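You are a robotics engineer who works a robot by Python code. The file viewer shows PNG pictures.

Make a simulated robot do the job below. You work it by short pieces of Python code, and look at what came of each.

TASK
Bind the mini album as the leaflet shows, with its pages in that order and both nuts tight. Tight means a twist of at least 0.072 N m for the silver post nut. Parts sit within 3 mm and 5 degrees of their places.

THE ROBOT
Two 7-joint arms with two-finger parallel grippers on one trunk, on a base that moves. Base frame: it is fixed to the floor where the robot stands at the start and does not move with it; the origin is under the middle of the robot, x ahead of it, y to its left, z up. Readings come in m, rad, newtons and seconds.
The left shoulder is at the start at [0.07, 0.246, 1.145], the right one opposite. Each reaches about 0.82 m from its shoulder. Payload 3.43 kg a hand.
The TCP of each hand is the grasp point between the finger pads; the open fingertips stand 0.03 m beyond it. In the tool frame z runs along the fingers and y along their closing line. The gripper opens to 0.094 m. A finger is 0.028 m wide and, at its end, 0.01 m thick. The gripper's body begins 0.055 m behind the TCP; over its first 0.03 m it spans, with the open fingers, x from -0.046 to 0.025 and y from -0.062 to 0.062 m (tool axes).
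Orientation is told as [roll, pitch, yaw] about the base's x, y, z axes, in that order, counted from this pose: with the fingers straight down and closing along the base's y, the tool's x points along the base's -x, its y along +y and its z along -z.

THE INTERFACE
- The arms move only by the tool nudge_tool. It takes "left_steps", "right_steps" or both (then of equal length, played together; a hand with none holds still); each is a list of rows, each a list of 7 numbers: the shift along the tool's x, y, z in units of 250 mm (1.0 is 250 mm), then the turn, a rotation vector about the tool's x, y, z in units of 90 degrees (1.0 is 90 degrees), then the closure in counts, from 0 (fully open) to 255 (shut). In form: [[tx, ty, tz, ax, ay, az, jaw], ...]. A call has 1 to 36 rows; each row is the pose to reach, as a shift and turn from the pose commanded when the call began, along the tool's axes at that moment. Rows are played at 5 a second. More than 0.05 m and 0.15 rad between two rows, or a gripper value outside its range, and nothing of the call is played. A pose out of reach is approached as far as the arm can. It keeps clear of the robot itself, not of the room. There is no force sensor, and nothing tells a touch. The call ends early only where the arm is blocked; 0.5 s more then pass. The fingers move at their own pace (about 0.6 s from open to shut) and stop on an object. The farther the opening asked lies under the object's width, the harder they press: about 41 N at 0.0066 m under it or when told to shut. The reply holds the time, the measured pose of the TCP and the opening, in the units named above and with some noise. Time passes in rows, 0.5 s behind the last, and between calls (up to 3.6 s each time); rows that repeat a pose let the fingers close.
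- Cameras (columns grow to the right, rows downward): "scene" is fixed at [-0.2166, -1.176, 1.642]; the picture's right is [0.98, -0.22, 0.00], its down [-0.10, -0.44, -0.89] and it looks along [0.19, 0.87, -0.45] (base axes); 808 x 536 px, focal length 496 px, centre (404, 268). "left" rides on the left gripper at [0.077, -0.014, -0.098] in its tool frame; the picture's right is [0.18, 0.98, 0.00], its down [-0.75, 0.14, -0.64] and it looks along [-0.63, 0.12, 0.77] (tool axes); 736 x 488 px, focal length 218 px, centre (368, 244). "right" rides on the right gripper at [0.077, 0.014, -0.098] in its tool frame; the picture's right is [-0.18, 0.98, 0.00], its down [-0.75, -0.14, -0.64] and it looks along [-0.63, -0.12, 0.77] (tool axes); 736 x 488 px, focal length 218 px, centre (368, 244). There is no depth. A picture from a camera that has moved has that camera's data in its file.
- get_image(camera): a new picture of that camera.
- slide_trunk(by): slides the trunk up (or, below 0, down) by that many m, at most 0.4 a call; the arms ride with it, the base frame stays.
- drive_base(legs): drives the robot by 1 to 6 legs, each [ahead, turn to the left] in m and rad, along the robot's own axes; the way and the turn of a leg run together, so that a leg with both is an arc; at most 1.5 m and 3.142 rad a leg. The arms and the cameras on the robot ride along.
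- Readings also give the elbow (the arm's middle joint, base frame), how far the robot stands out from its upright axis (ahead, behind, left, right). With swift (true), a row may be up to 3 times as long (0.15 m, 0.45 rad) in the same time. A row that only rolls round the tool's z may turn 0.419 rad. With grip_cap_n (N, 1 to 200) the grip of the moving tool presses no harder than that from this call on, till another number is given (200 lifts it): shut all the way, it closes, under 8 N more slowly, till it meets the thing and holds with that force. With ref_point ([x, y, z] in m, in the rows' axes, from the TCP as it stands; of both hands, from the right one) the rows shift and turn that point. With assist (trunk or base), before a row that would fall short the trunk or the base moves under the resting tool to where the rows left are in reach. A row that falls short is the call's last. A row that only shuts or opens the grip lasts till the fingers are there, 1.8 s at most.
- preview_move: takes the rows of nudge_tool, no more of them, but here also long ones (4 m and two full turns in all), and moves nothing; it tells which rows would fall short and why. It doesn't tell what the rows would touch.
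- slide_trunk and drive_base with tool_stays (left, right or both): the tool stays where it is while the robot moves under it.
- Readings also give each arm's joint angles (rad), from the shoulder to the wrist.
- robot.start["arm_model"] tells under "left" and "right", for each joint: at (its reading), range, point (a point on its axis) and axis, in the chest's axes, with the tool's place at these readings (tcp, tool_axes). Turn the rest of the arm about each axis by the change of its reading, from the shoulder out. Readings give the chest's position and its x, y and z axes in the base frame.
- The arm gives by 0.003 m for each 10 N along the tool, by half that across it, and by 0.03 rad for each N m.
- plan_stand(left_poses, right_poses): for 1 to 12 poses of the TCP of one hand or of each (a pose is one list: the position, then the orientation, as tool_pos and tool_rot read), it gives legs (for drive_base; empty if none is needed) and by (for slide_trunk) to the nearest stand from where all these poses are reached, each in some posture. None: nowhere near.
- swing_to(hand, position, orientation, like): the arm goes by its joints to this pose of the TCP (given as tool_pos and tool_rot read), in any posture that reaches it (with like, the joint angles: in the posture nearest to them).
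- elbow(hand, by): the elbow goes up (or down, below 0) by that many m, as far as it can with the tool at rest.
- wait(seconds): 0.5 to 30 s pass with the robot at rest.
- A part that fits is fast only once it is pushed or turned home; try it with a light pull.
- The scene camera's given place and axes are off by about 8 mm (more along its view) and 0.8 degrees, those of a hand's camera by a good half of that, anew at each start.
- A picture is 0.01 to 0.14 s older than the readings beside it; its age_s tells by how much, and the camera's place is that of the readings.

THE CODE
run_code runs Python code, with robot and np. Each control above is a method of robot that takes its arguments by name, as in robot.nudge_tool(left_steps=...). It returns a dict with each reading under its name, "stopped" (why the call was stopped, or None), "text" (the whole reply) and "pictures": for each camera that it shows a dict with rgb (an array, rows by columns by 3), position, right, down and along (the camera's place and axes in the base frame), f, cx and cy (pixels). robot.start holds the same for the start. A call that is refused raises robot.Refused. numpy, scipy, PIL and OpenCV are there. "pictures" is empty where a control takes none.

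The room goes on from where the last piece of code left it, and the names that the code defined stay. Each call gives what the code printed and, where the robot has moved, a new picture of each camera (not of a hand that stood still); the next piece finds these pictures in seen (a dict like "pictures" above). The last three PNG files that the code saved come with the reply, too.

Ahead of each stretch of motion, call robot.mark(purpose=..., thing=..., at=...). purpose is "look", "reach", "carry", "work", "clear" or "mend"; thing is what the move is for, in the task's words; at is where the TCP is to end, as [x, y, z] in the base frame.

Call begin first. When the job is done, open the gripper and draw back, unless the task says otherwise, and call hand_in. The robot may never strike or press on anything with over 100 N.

Request:
begin()

```text
The code runs in /workdir/runs/start0.
time_s: 0.0
left_tool_pos: [0.4732, 0.1225, 1.163]
left_tool_rot: [0.0, 0.001, 0.0]
left_finger_gap: 0.0939
left_joint angles: [2.789, 0.241, 0.578, 1.641, 0.077, -1.595, 1.07]
left_elbow: [0.1907, 0.3002, 1.4035]
right_tool_pos: [0.2982, -0.1984, 1.0841]
right_tool_rot: [0.0, 0.0, 0.0]
right_finger_gap: 0.0937
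right_joint angles: [2.431, 1.189, 1.225, 2.463, 1.463, 1.991, -2.564]
right_elbow: [0.1633, -0.5055, 1.2377]
trunk travel left (down, up): [-0.725, 0.115]
robot x, y, heading: [-0.0029, 0.0012, 0.003]
stands out: [0.532, 0.272, 0.371, 0.57]
chest position: [-0.0002, 0.0006, 1.145]
chest axes: [[1.0, 0.0, -0.0001], [0.0, 1.0, 0.0001], [0.0001, -0.0001, 1.0]]
at 0 s; pictures: scene, right, left
```

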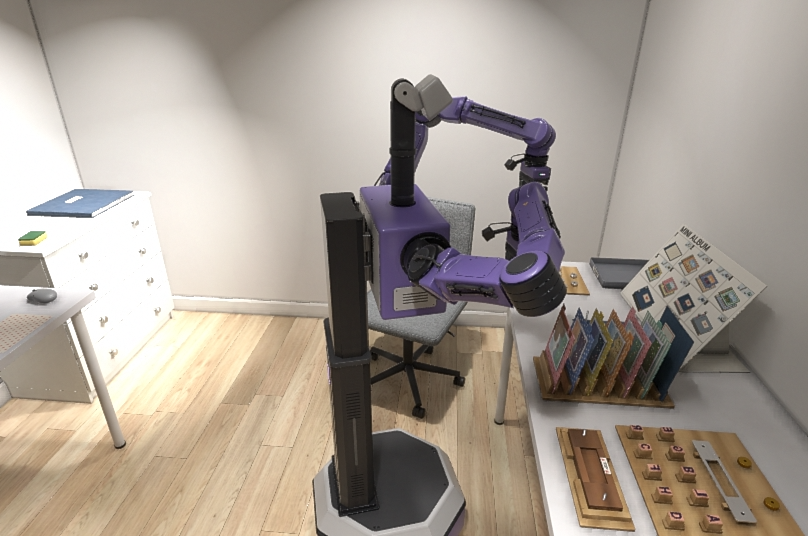

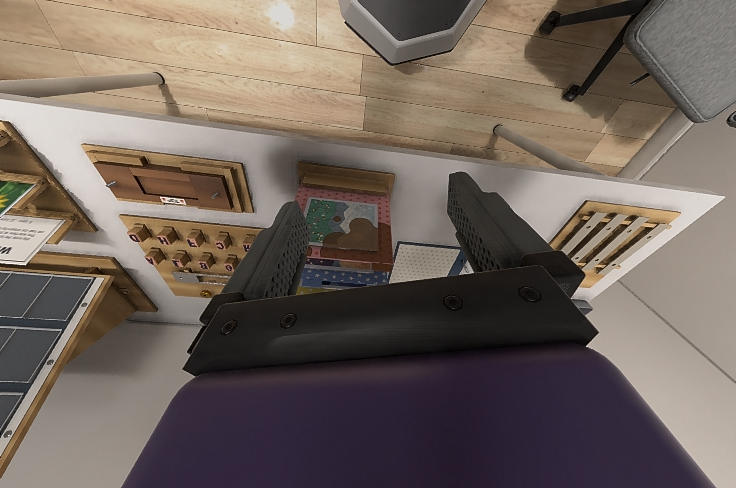

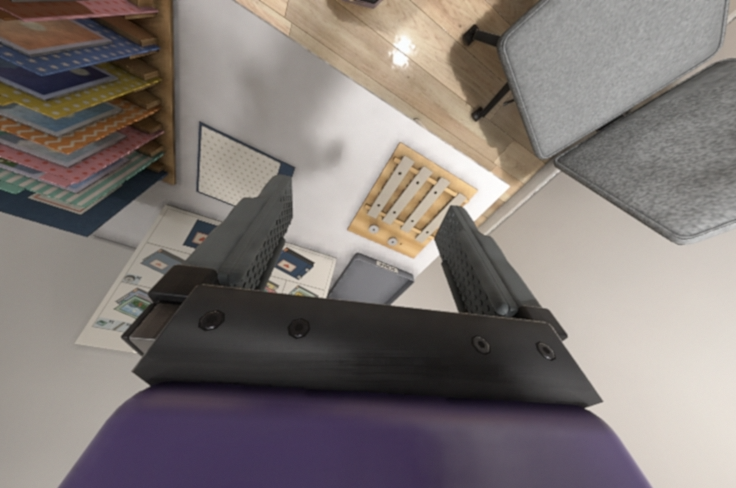

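```python
from PIL import Image
import cv2, json
s=robot.start
print(s.keys())
print(s['text'])
print(s['arm_model'])
for k,p in s['pictures'].items():
    print(k,{a:b for a,b in p.items() if a!='rgb'})
def crop(img,box,sc,name):
    im=Image.fromarray(img).crop(box)
    im=im.resize((int(im.width*sc),int(im.height*sc)),Image.LANCZOS); im.save(name)
crop(s['pictures']['scene']['rgb'],(600,215,790,385),6,'a.png')
crop(s['pictures']['scene']['rgb'],(510,240,808,536),4,'b.png')
```

```text
dict_keys(['stopped', 'text', 'time_s', 'left_tool_pos', 'left_tool_rot', 'left_finger_gap', 'left_joint angles', 'left_elbow', 'right_tool_pos', 'right_tool_rot', 'right_finger_gap', 'right_joint angles', 'right_elbow', 'trunk travel left (down, up)', 'robot x, y, heading', 'stands out', 'chest position', 'chest axes', 'pictures', 'arm_model'])
time_s: 0.0
left_tool_pos: [0.4732, 0.1225, 1.163]
left_tool_rot: [0.0, 0.001, 0.0]
left_finger_gap: 0.0939
left_joint angles: [2.789, 0.241, 0.578, 1.641, 0.077, -1.595, 1.07]
left_elbow: [0.1907, 0.3002, 1.4035]
right_tool_pos: [0.2982, -0.1984, 1.0841]
right_tool_rot: [0.0, 0.0, 0.0]
right_finger_gap: 0.0937
right_joint angles: [2.431, 1.189, 1.225, 2.463, 1.463, 1.991, -2.564]
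right_elbow: [0.1633, -0.5055, 1.2377]
trunk travel left (down, up): [-0.725, 0.115]
robot x, y, heading: [-0.0029, 0.0012, 0.003]
stands out: [0.532, 0.272, 0.371, 0.57]
chest position: [-0.0002, 0.0006, 1.145]
chest axes: [[1.0, 0.0, -0.0001], [0.0, 1.0, 0.0001], [0.0001, -0.0001, 1.0]]
{'left': {'at': [2.78816, 0.24068, 0.57718, 1.64026, 0.07627, -1.59523, 1.06919], 'range': [[-1.15192, 2.96706], [-0.40143, 2.56563], [-2.56563, 2.56563], [0.03491, 2.51327], [-2.86234, 2.86234], [-2.86234, 2.86234], [-3.00197, 3.00197]], 'point': [[0.0699, 0.1772, 0.0001], [0.0699, 0.2464, 0.0001], [0.0991, 0.2671, 0.0792], [0.1918, 0.2997, 0.2589], [0.2897, 0.2473, 0.2608], [0.473, 0.1233, 0.2083], [0.4731, 0.1233, 0.1533]], 'axis': [[0.0, -1.0, 0.0001], [-0.9383, 0.0, 0.3459], [-0.336, -0.2384, -0.9112], [0.4428, 0.8139, -0.3762], [-0.8059, 0.5452, 0.2308], [-0.7595, -0.4167, 0.4995], [-0.0011, 0.0003, 1.0]], 'slides': [False, False, False, False, False, False, False], 'tcp': [0.4732, 0.1232, 0.0183], 'tool_axes': [[-1.0, -0.0007, -0.0011], [-0.0007, 1.0, -0.0003], [0.0011, -0.0003, -1.0]]}, 'right': {'at': [2.43124, 1.18839, 1.22487, 2.46283, 1.46189, 1.99194, -2.56424], 'range': [[-1.15192, 2.96706], [-0.40143, 2.56563], [-2.56563, 2.56563], [0.03491, 2.51327], [-2.86234, 2.86234], [-2.86234, 2.86234], [-3.00197, 3.00197]], 'point': [[0.0699, -0.177, 0.0001], [0.0699, -0.2462, 0.0001], [0.091, -0.3268, 0.0247], [0.1648, -0.5044, 0.0951], [0.2237, -0.4127, 0.1166], [0.2986, -0.1983, 0.1294], [0.2986, -0.1983, 0.0744]], 'axis': [[0.0, -1.0, 0.0001], [0.7582, -0.0001, -0.652], [0.2433, -0.9277, 0.283], [-0.5081, 0.1266, 0.8519], [0.3293, 0.9425, 0.0563], [-0.4725, 0.7256, -0.5002], [0.0, 0.0, -1.0]], 'slides': [False, False, False, False, False, False, False], 'tcp': [0.2986, -0.1983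, -0.0606], 'tool_axes': [[-1.0, 0.0001, 0.0], [0.0001, 1.0, 0.0], [0.0, 0.0, -1.0]]}}
scene {'position': array([-0.2166, -1.176 ,  1.642 ]), 'right': array([ 0.9764, -0.2158,  0.    ]), 'down': array([-0.0971, -0.4395, -0.893 ]), 'along': array([ 0.1927,  0.8719, -0.4501]), 'f': 495.5, 'cx': 404.0, 'cy': 268.0, 'age_s': 0.129}
right {'position': array([ 0.2228, -0.1849,  1.1826]), 'right': array([1.841e-01, 9.829e-01, 5.000e-04]), 'down': array([ 0.7533, -0.1414,  0.6422]), 'along': array([ 0.6314, -0.1179, -0.7665]), 'f': 217.7, 'cx': 368.0, 'cy': 244.0, 'age_s': 0.119}
left {'position': array([0.3961, 0.1091, 1.2617]), 'right': array([-1.849e-01,  9.828e-01,  8.000e-04]), 'down': array([0.7535, 0.1413, 0.642 ]), 'along': array([ 0.6308,  0.1193, -0.7667]), 'f': 217.7, 'cx': 368.0, 'cy': 244.0, 'age_s': 0.135}
at 0 s; pictures: a.png, b.png
```

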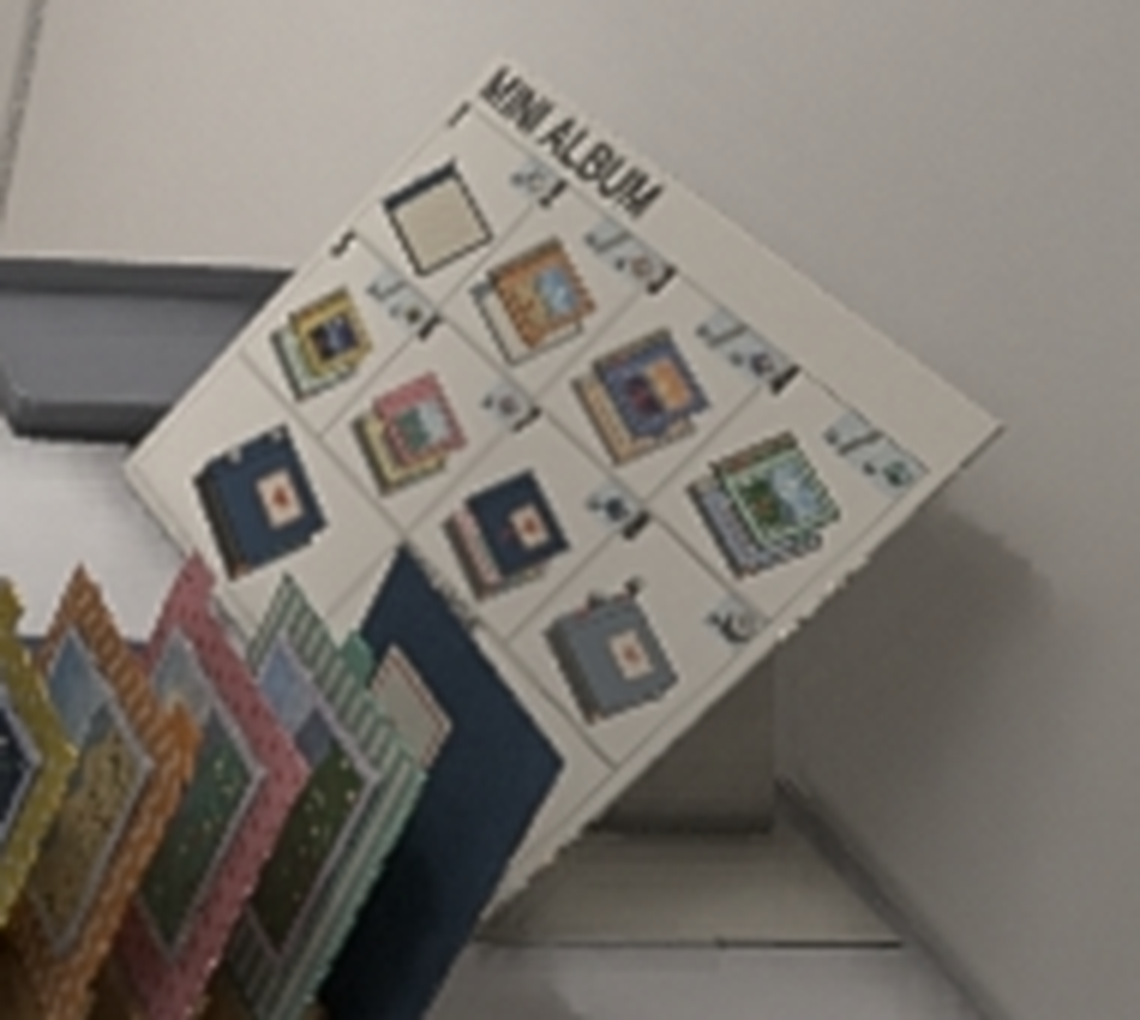

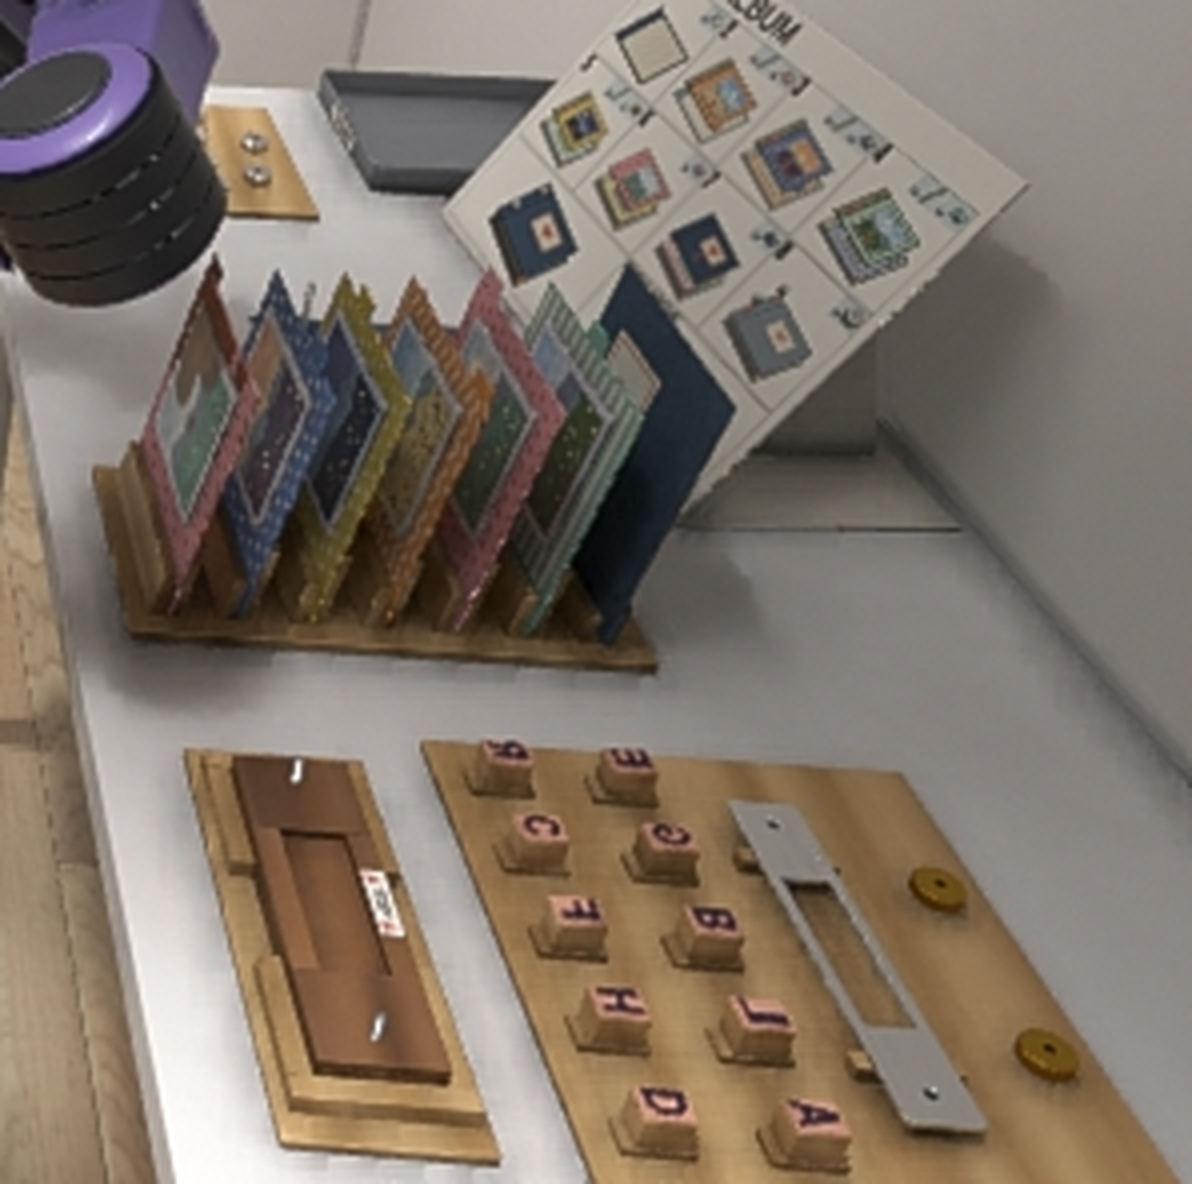

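```python
crop(s['pictures']['left']['rgb'],(0,0,520,400),2.6,'a.png')
crop(s['pictures']['right']['rgb'],(260,140,700,330),3.5,'b.png')
```

```text
at 0 s; pictures: a.png, b.png
```

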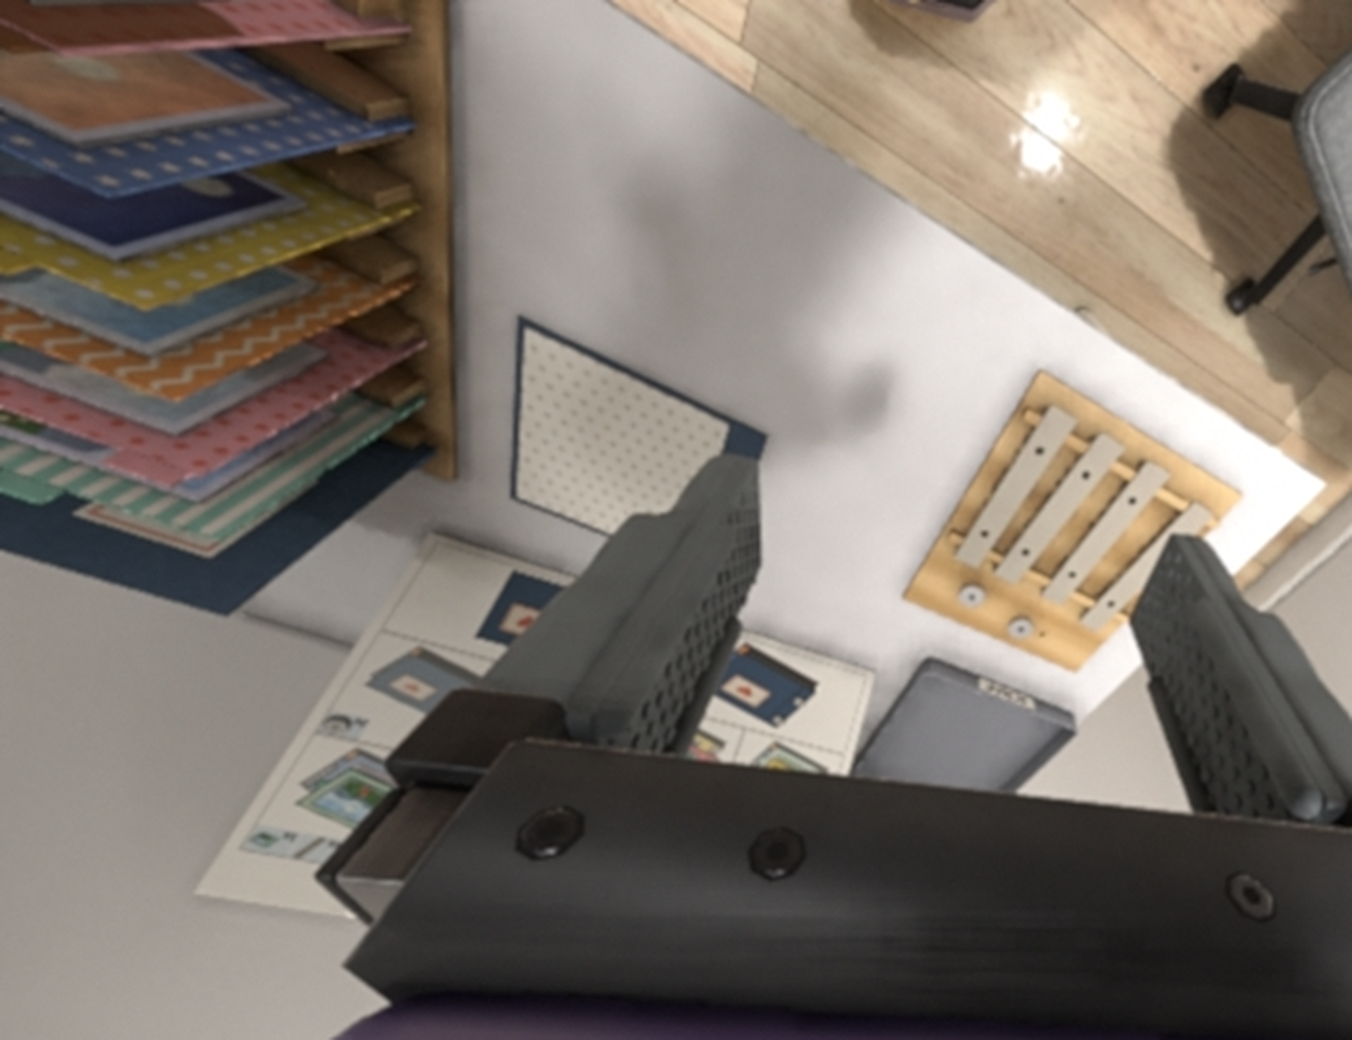

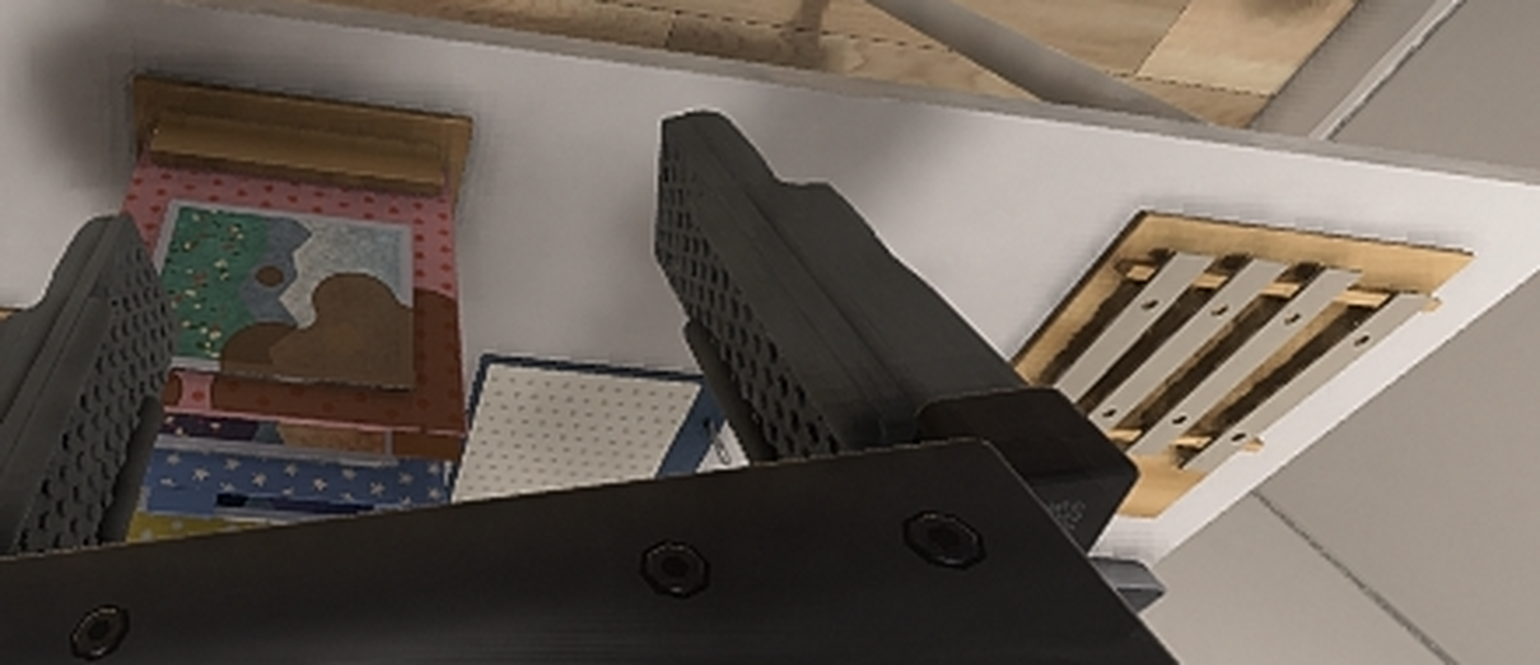

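```python
from scipy.spatial.transform import Rotation as Rot
np.set_printoptions(precision=4,suppress=True,linewidth=160)
R0=np.diag([-1.,1,-1])
def Rof(rpy): return Rot.from_euler('xyz',rpy).as_matrix()@R0
def rpyof(R): return Rot.from_matrix(R@R0.T).as_euler('xyz')
def ray(p,u,v):
    d=np.array(p['along'])+np.array(p['right'])*(u-p['cx'])/p['f']+np.array(p['down'])*(v-p['cy'])/p['f']
    return np.array(p['position']),d/np.linalg.norm(d)
def onz(p,u,v,z):
    o,d=ray(p,u,v); return o+d*(z-o[2])/d[2]
def proj(p,X):
    X=np.array(X,float)-p['position']
    w=X@p['along']
    return np.stack([p['cx']+p['f']*(X@p['right'])/w,p['cy']+p['f']*(X@p['down'])/w],-1)
def tri(obs):
    A=np.zeros((3,3));b=np.zeros(3);rs=[]
    for p,u,v in obs:
        o,d=ray(p,u,v);M=np.eye(3)-np.outer(d,d);A+=M;b+=M@o;rs.append((o,M))
    X=np.linalg.solve(A,b)
    return X,np.array([np.linalg.norm(M@(X-o)) for o,M in rs])
def grab(cam,n=6):
    ims=[];ps=[]
    for i in range(n):
        r=robot.get_image(camera=cam);p=r['pictures'][cam];ims.append(p['rgb'].astype(np.float32));ps.append(p)
    q=dict(p)
    for k in('position','right','down','along'): q[k]=np.mean([a[k] for a in ps],0)
    q['rgb']=np.clip(np.mean(ims,0)+.5,0,255).astype(np.uint8)
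    q['r']={k:v for k,v in r.items() if k!='pictures'}
    return q
r=robot.get_image(camera='scene');print(r['text'], r.keys())
S0=grab('scene');L0=grab('left');Rr0=grab('right')
print(L0['r']['text'])
from PIL import ImageDraw
def zoom(p,box,sc,name,pts=None,step=None,gain=1.0):
    img=p['rgb'] if isinstance(p,dict) else p
    if gain!=1: img=np.clip(img.astype(np.float32)*gain,0,255).astype(np.uint8)
    im=Image.fromarray(img).crop(box); im=im.resize((int(im.width*sc),int(im.height*sc)),Image.BICUBIC)
    d=ImageDraw.Draw(im)
    if step is None: step=10 if sc>=5 else 20 if sc>=2.5 else 50
    for x in range((box[0]//step+1)*step,box[2],step):
        X=(x-box[0])*sc; d.line([X,0,X,8],fill=(255,0,0)); d.text((X+2,8),str(x),fill=(255,0,0))
    for y in range((box[1]//step+1)*step,box[3],step):
        Y=(y-box[1])*sc; d.line([0,Y,8,Y],fill=(255,0,0)); d.text((10,Y-5),str(y),fill=(255,0,0))
    if pts is not None:
        for u,v in np.array(pts).reshape(-1,2):
            X=(u-box[0])*sc;Y=(v-box[1])*sc
            d.line([X-5,Y,X+5,Y],fill=(0,255,0));d.line([X,Y-5,X,Y+5],fill=(0,255,0))
    im.save(name)
zoom(S0,(615,220,775,375),7,'a.png')
zoom(S0,(520,250,700,420),6,'b.png')
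zoom(L0,(330,130,490,310),6,'c.png')
```

```text
taken dict_keys(['stopped', 'text', 'taken', 'pictures'])
taken
at 0 s; pictures: a.png, b.png, c.png
```

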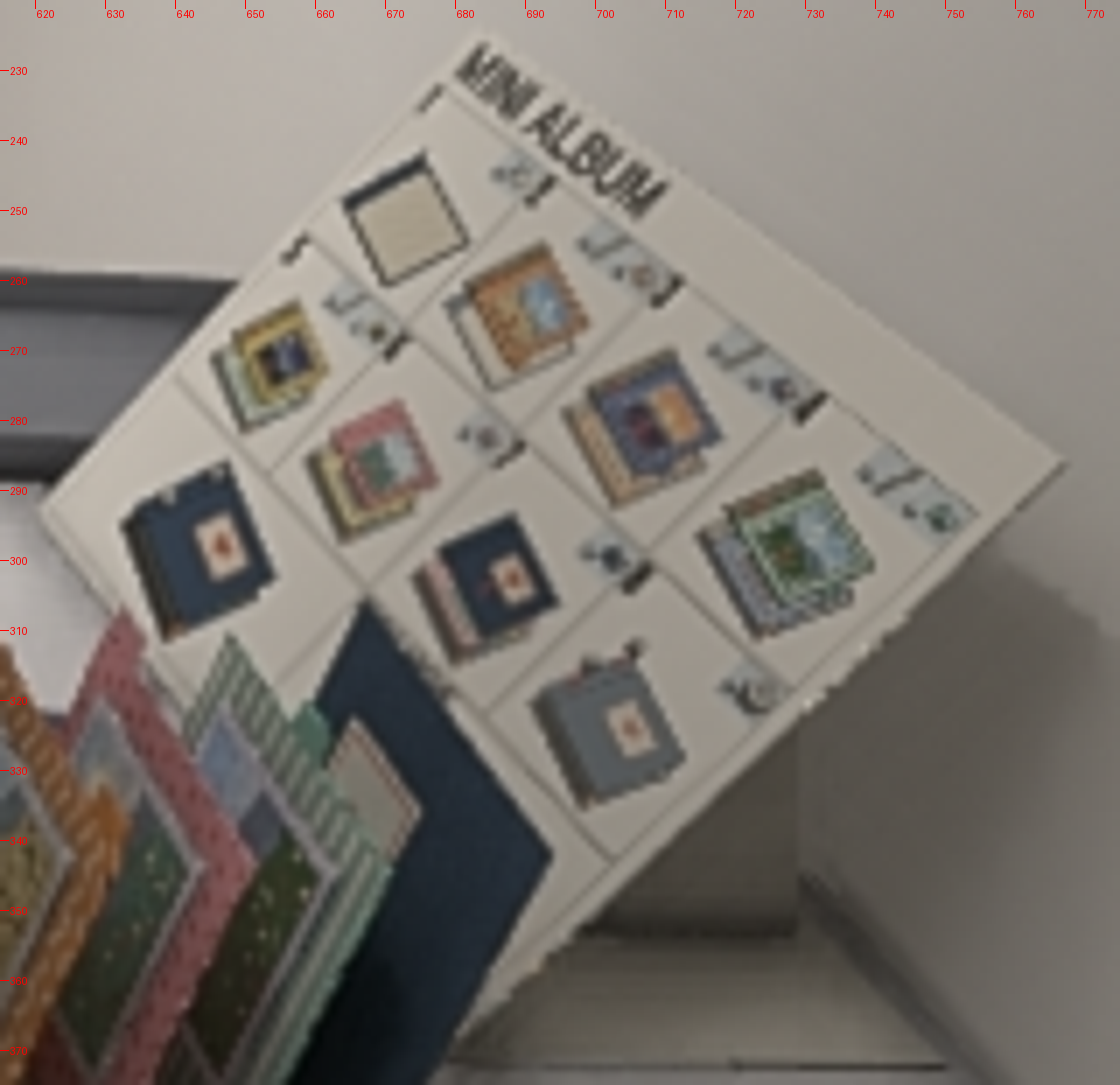

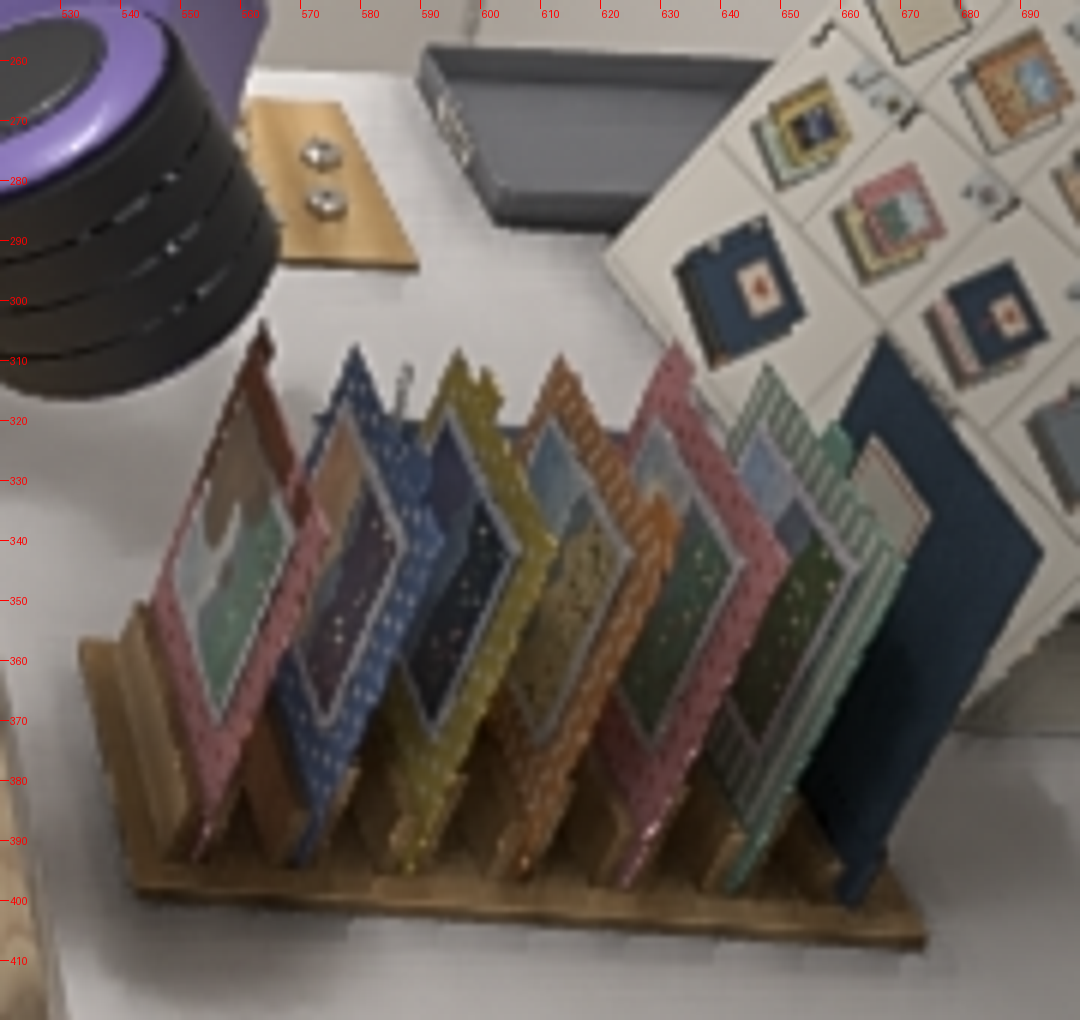

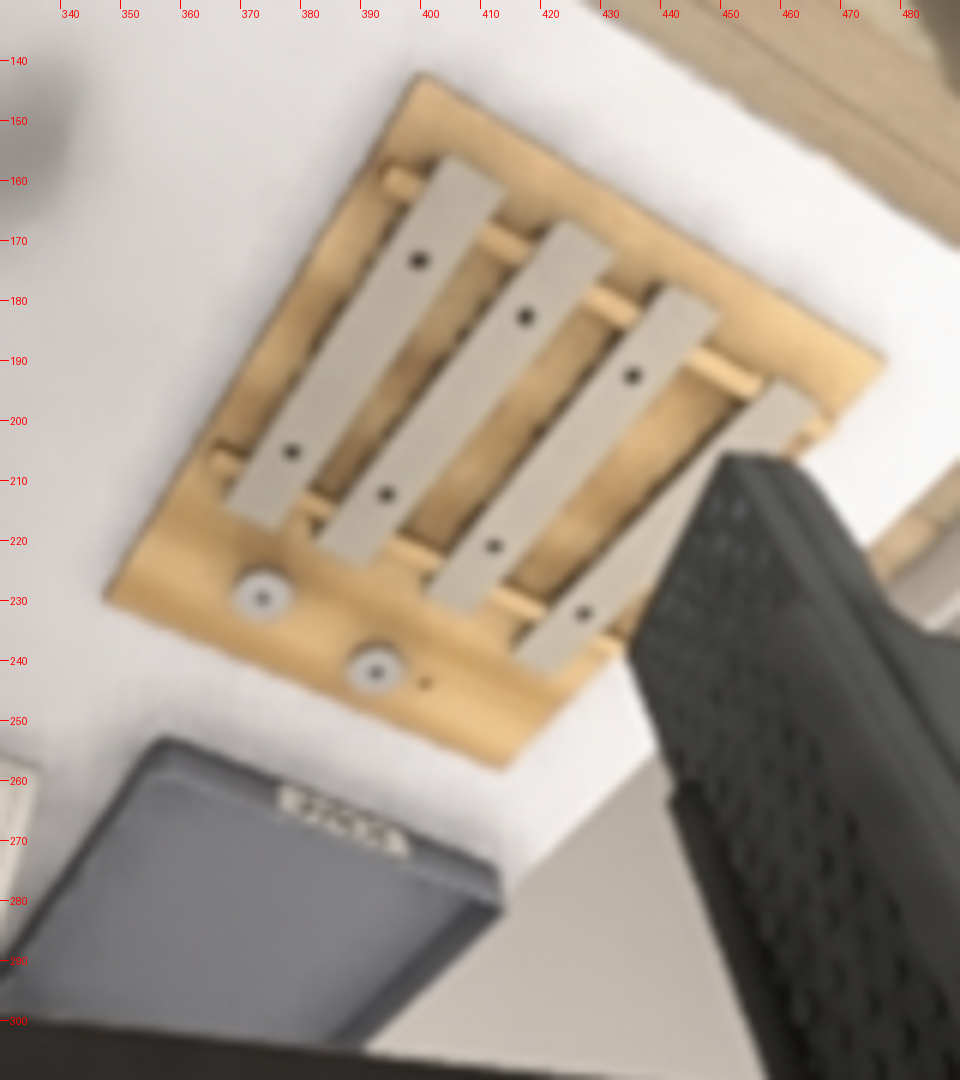

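```python
zoom(Rr0,(540,180,730,310),7,'a.png')
zoom(Rr0,(280,150,490,300),6,'b.png',gain=1.4)
zoom(L0,(0,0,310,280),4,'c.png',gain=1.2)
```

```text
at 0 s; pictures: a.png, b.png, c.png
```

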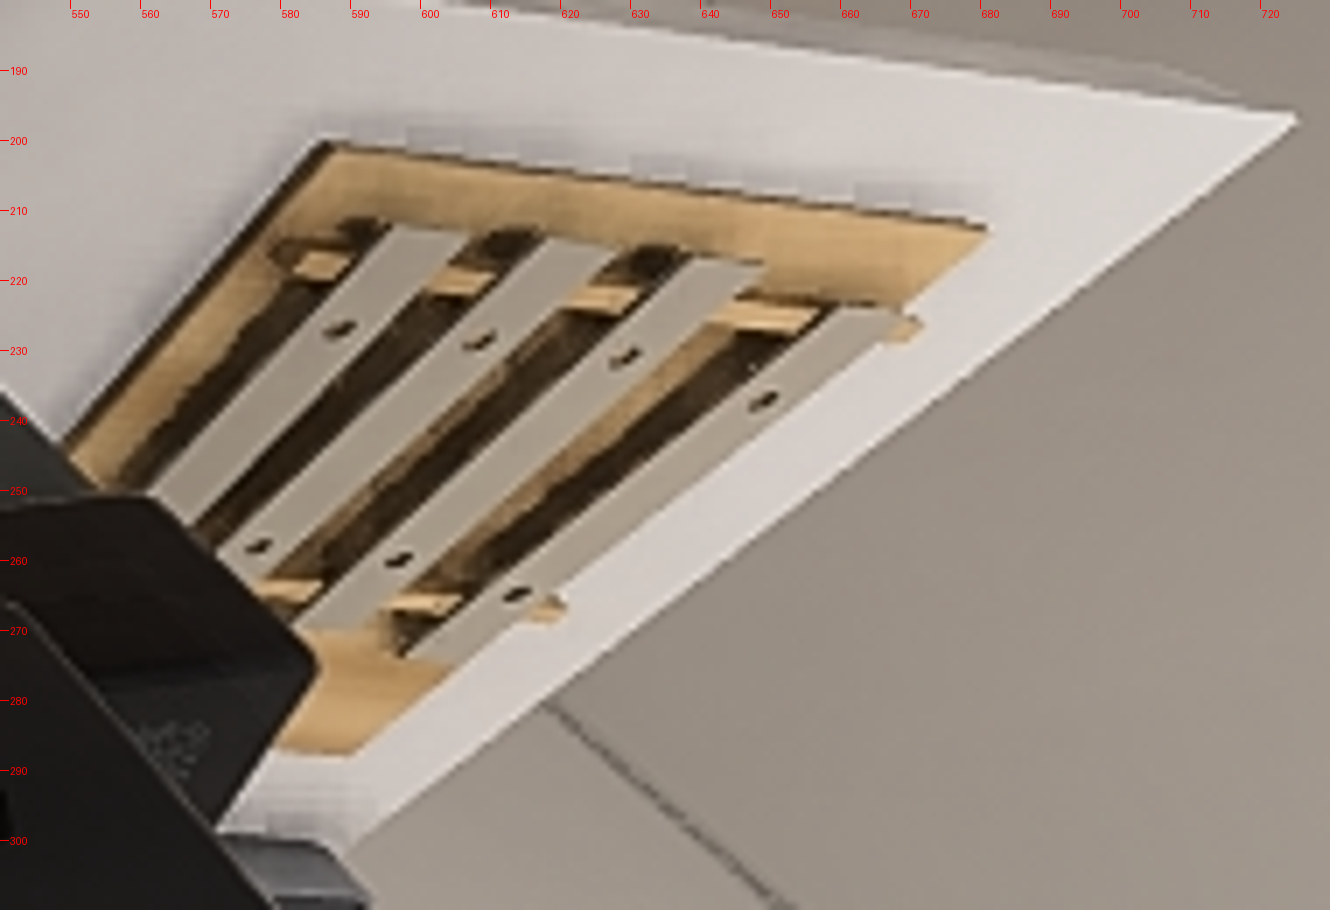

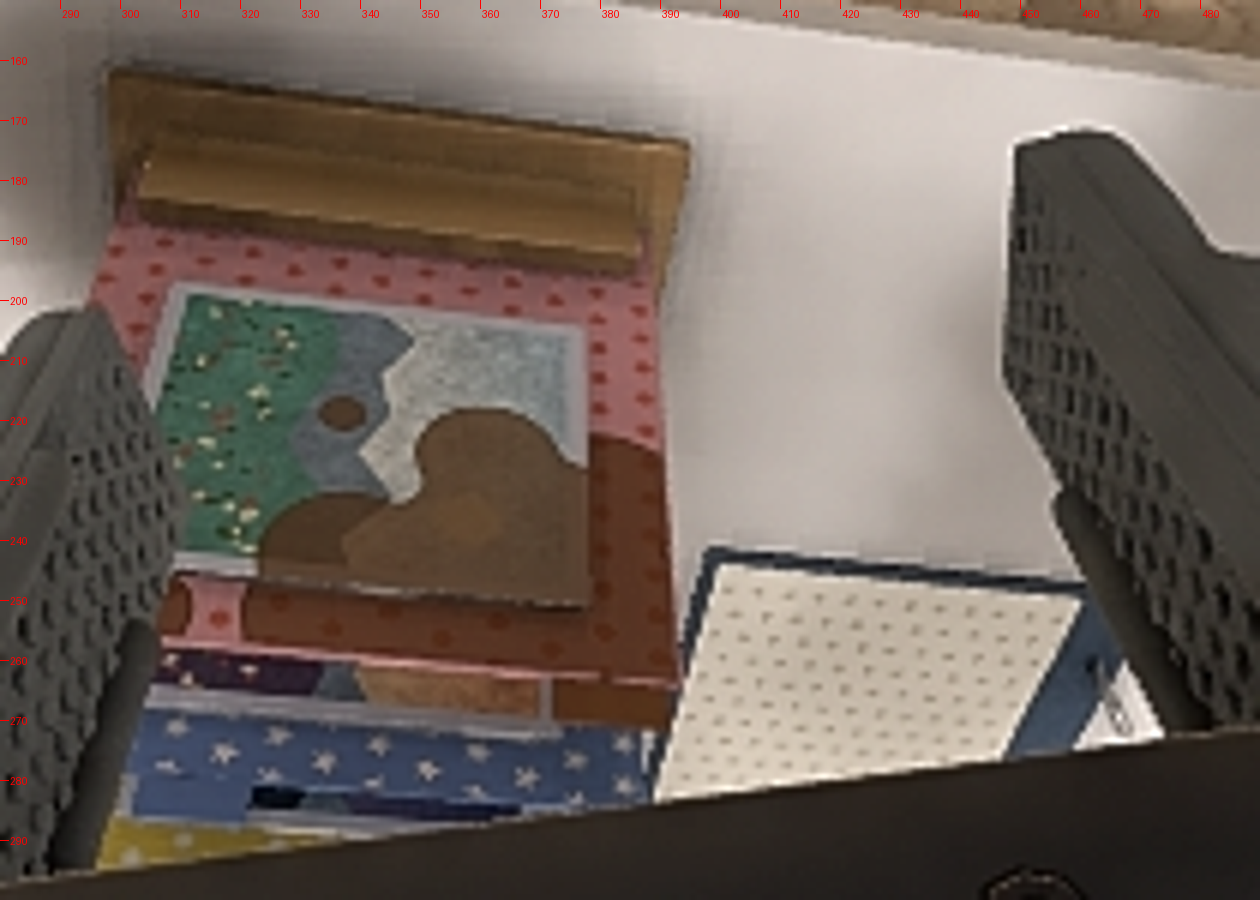

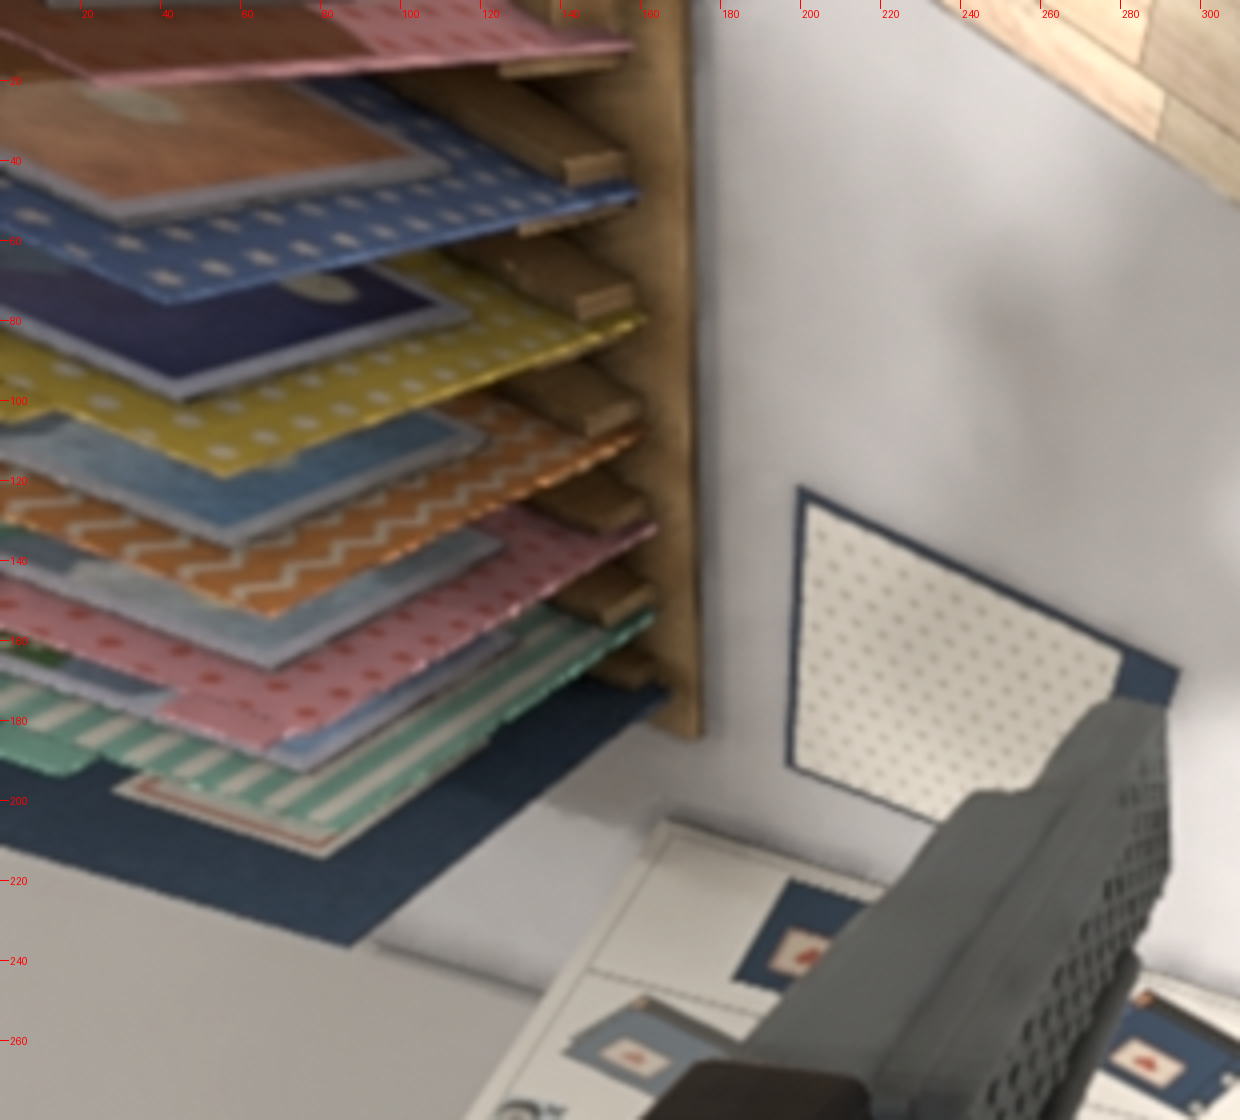

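```python
def T(name,*obs):
    X,e=tri(obs);print(f'{name:22s}',X,np.round(e*1000,1));return X
T('board near right',(L0,400,142),(Rr0,587.5,201))
T('board near left',(L0,478,190),(Rr0,681.3,212.5))
T('board far left',(L0,414,258),(Rr0,590.5,287.7),(S0,576.5,267))
T('board far right',(L0,347.5,229.5),(S0,589.5,293.7))
T('sp1 near',(L0,399.8,173.3),(Rr0,588.6,227))
T('sp2 near',(L0,417.6,182.7),(Rr0,608.5,228.8))
T('sp3 near',(L0,435.4,192.6),(Rr0,629.2,231))
T('sp2 far',(L0,394.4,212.4),(Rr0,577,258))
T('sp3 far',(L0,412.3,221),(Rr0,597,259.8))
T('sp4 far',(L0,427.3,232.2),(Rr0,613.8,264.8))
T('nut1',(L0,373.7,229.6),(S0,574.3,282.7))
T('nut2',(L0,392.6,241.9),(S0,573.6,274.5))
T('cover near right',(L0,199.5,121),(Rr0,397.7,241))
T('table corner',(L0,510,186),(Rr0,725.5,197))
T('pinkst top left',(L0,24,21),(Rr0,393.5,264.5),(S0,563.5,304))
T('blue top left',(L0,42,76),(S0,579.2,307))
T('yellow top left',(L0,57,119.5),(S0,596.3,307.5))
T('orange top left',(L0,68,154),(S0,613.5,308.7))
T('green top left',(L0,79,205),(S0,648,310.3))
T('cover top left',(L0,87.5,236.5),(S0,667.3,305))
T('rack far left',(L0,175,184.5),(S0,660,365))
T('rack near right',(Rr0,298,162),(S0,542.5,397.5))
T('rack near left',(Rr0,395,174),(S0,533,357))
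T('leaflet bl',(L0,336,257.5),(S0,620.5,293))
T('leaflet tr',(L0,75.5,343.5),(S0,767,286))
```

```text
board near right       [0.5027 0.1929 0.8083] [0.2 0.2]
board near left        [0.5698 0.3963 0.8038] [0.4 0.4]
board far left         [0.7886 0.3179 0.8078] [6.1 3.  9. ]
board far right        [0.723  0.1201 0.8077] [6.9 6.9]
sp1 near               [0.5575 0.2068 0.823 ] [0.2 0.2]
sp2 near               [0.5708 0.25   0.822 ] [0.1 0.1]
sp3 near               [0.5862 0.2966 0.8206] [0. 0.]
sp2 far                [0.6501 0.221  0.8222] [1.1 1.1]
sp3 far                [0.6664 0.2704 0.8209] [1.1 1.1]
sp4 far                [0.6928 0.3186 0.8199] [0.8 0.8]
nut1                   [0.7018 0.1843 0.8191] [7.9 7.9]
nut2                   [0.7305 0.2402 0.8201] [8. 8.]
cover near right       [ 0.5336 -0.1769  0.8116] [1.4 1.4]
table corner           [0.5505 0.4666 0.7971] [1.2 1.2]
pinkst top left        [ 0.4236 -0.1915  0.9865] [3.1 2.2 2.8]
blue top left          [ 0.4628 -0.2091  0.9827] [5.6 5.6]
yellow top left        [ 0.504  -0.2208  0.9833] [5.7 5.7]
orange top left        [ 0.5445 -0.2343  0.9829] [5.9 5.9]
green top left         [ 0.6211 -0.2636  0.9858] [5.2 5.2]
cover top left         [ 0.6694 -0.2685  0.9984] [5.3 5.3]
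rack far left          [ 0.6851 -0.2757  0.806 ] [3.8 3.8]
rack near right        [ 0.3257 -0.3249  0.8076] [4.3 4.3]
rack near left         [ 0.3777 -0.1648  0.805 ] [4.7 4.7]
leaflet bl             [0.826  0.0998 0.8095] [6.1 6.1]
leaflet tr             [ 0.8729 -0.3372  1.069 ] [7.3 7.3]
at 0 s; pictures: none, as the robot has not moved
```

```python
zoom(S0,(400,80,600,330),5,'a.png',gain=1.3)
zoom(S0,(570,295,640,345),14,'b.png',gain=1.2)
zoom(Rr0,(440,235,490,285),16,'c.png',gain=1.2)
AM=robot.start['arm_model']
def fk(side,q,full=False):
    m=AM[side];R=np.eye(3);t=np.zeros(3);pts=[];axs=[]
    for i in range(7):
        p=np.array(m['point'][i]);a=np.array(m['axis'][i]);a=a/np.linalg.norm(a)
        pts.append(R@p+t);axs.append(R@a)
        Ri=Rot.from_rotvec(a*(q[i]-m['at'][i])).as_matrix()
        t=t+R@(p-Ri@p);R=R@Ri
    P=R@np.array(m['tcp'])+t;Rt=R@np.array(m['tool_axes']).T
    return (P,Rt,np.array(pts),np.array(axs)) if full else (P,Rt)
for sd in('left','right'):
    print(fk(sd,s[sd+'_joint angles'],True)[2])
```

```text
[[0.0699 0.1772 0.0001]
 [0.0699 0.2464 0.0001]
 [0.099  0.2671 0.0792]
 [0.1916 0.2998 0.259 ]
 [0.2894 0.2473 0.261 ]
 [0.4726 0.1231 0.2086]
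 [0.4727 0.123  0.1536]]
[[ 0.0699 -0.177   0.0001]
 [ 0.0699 -0.2462  0.0001]
 [ 0.091  -0.3268  0.0247]
 [ 0.1647 -0.5045  0.095 ]
 [ 0.2236 -0.4128  0.1165]
 [ 0.2986 -0.1984  0.1294]
 [ 0.2986 -0.1984  0.0744]]
at 0 s; pictures: a.png, b.png, c.png
```

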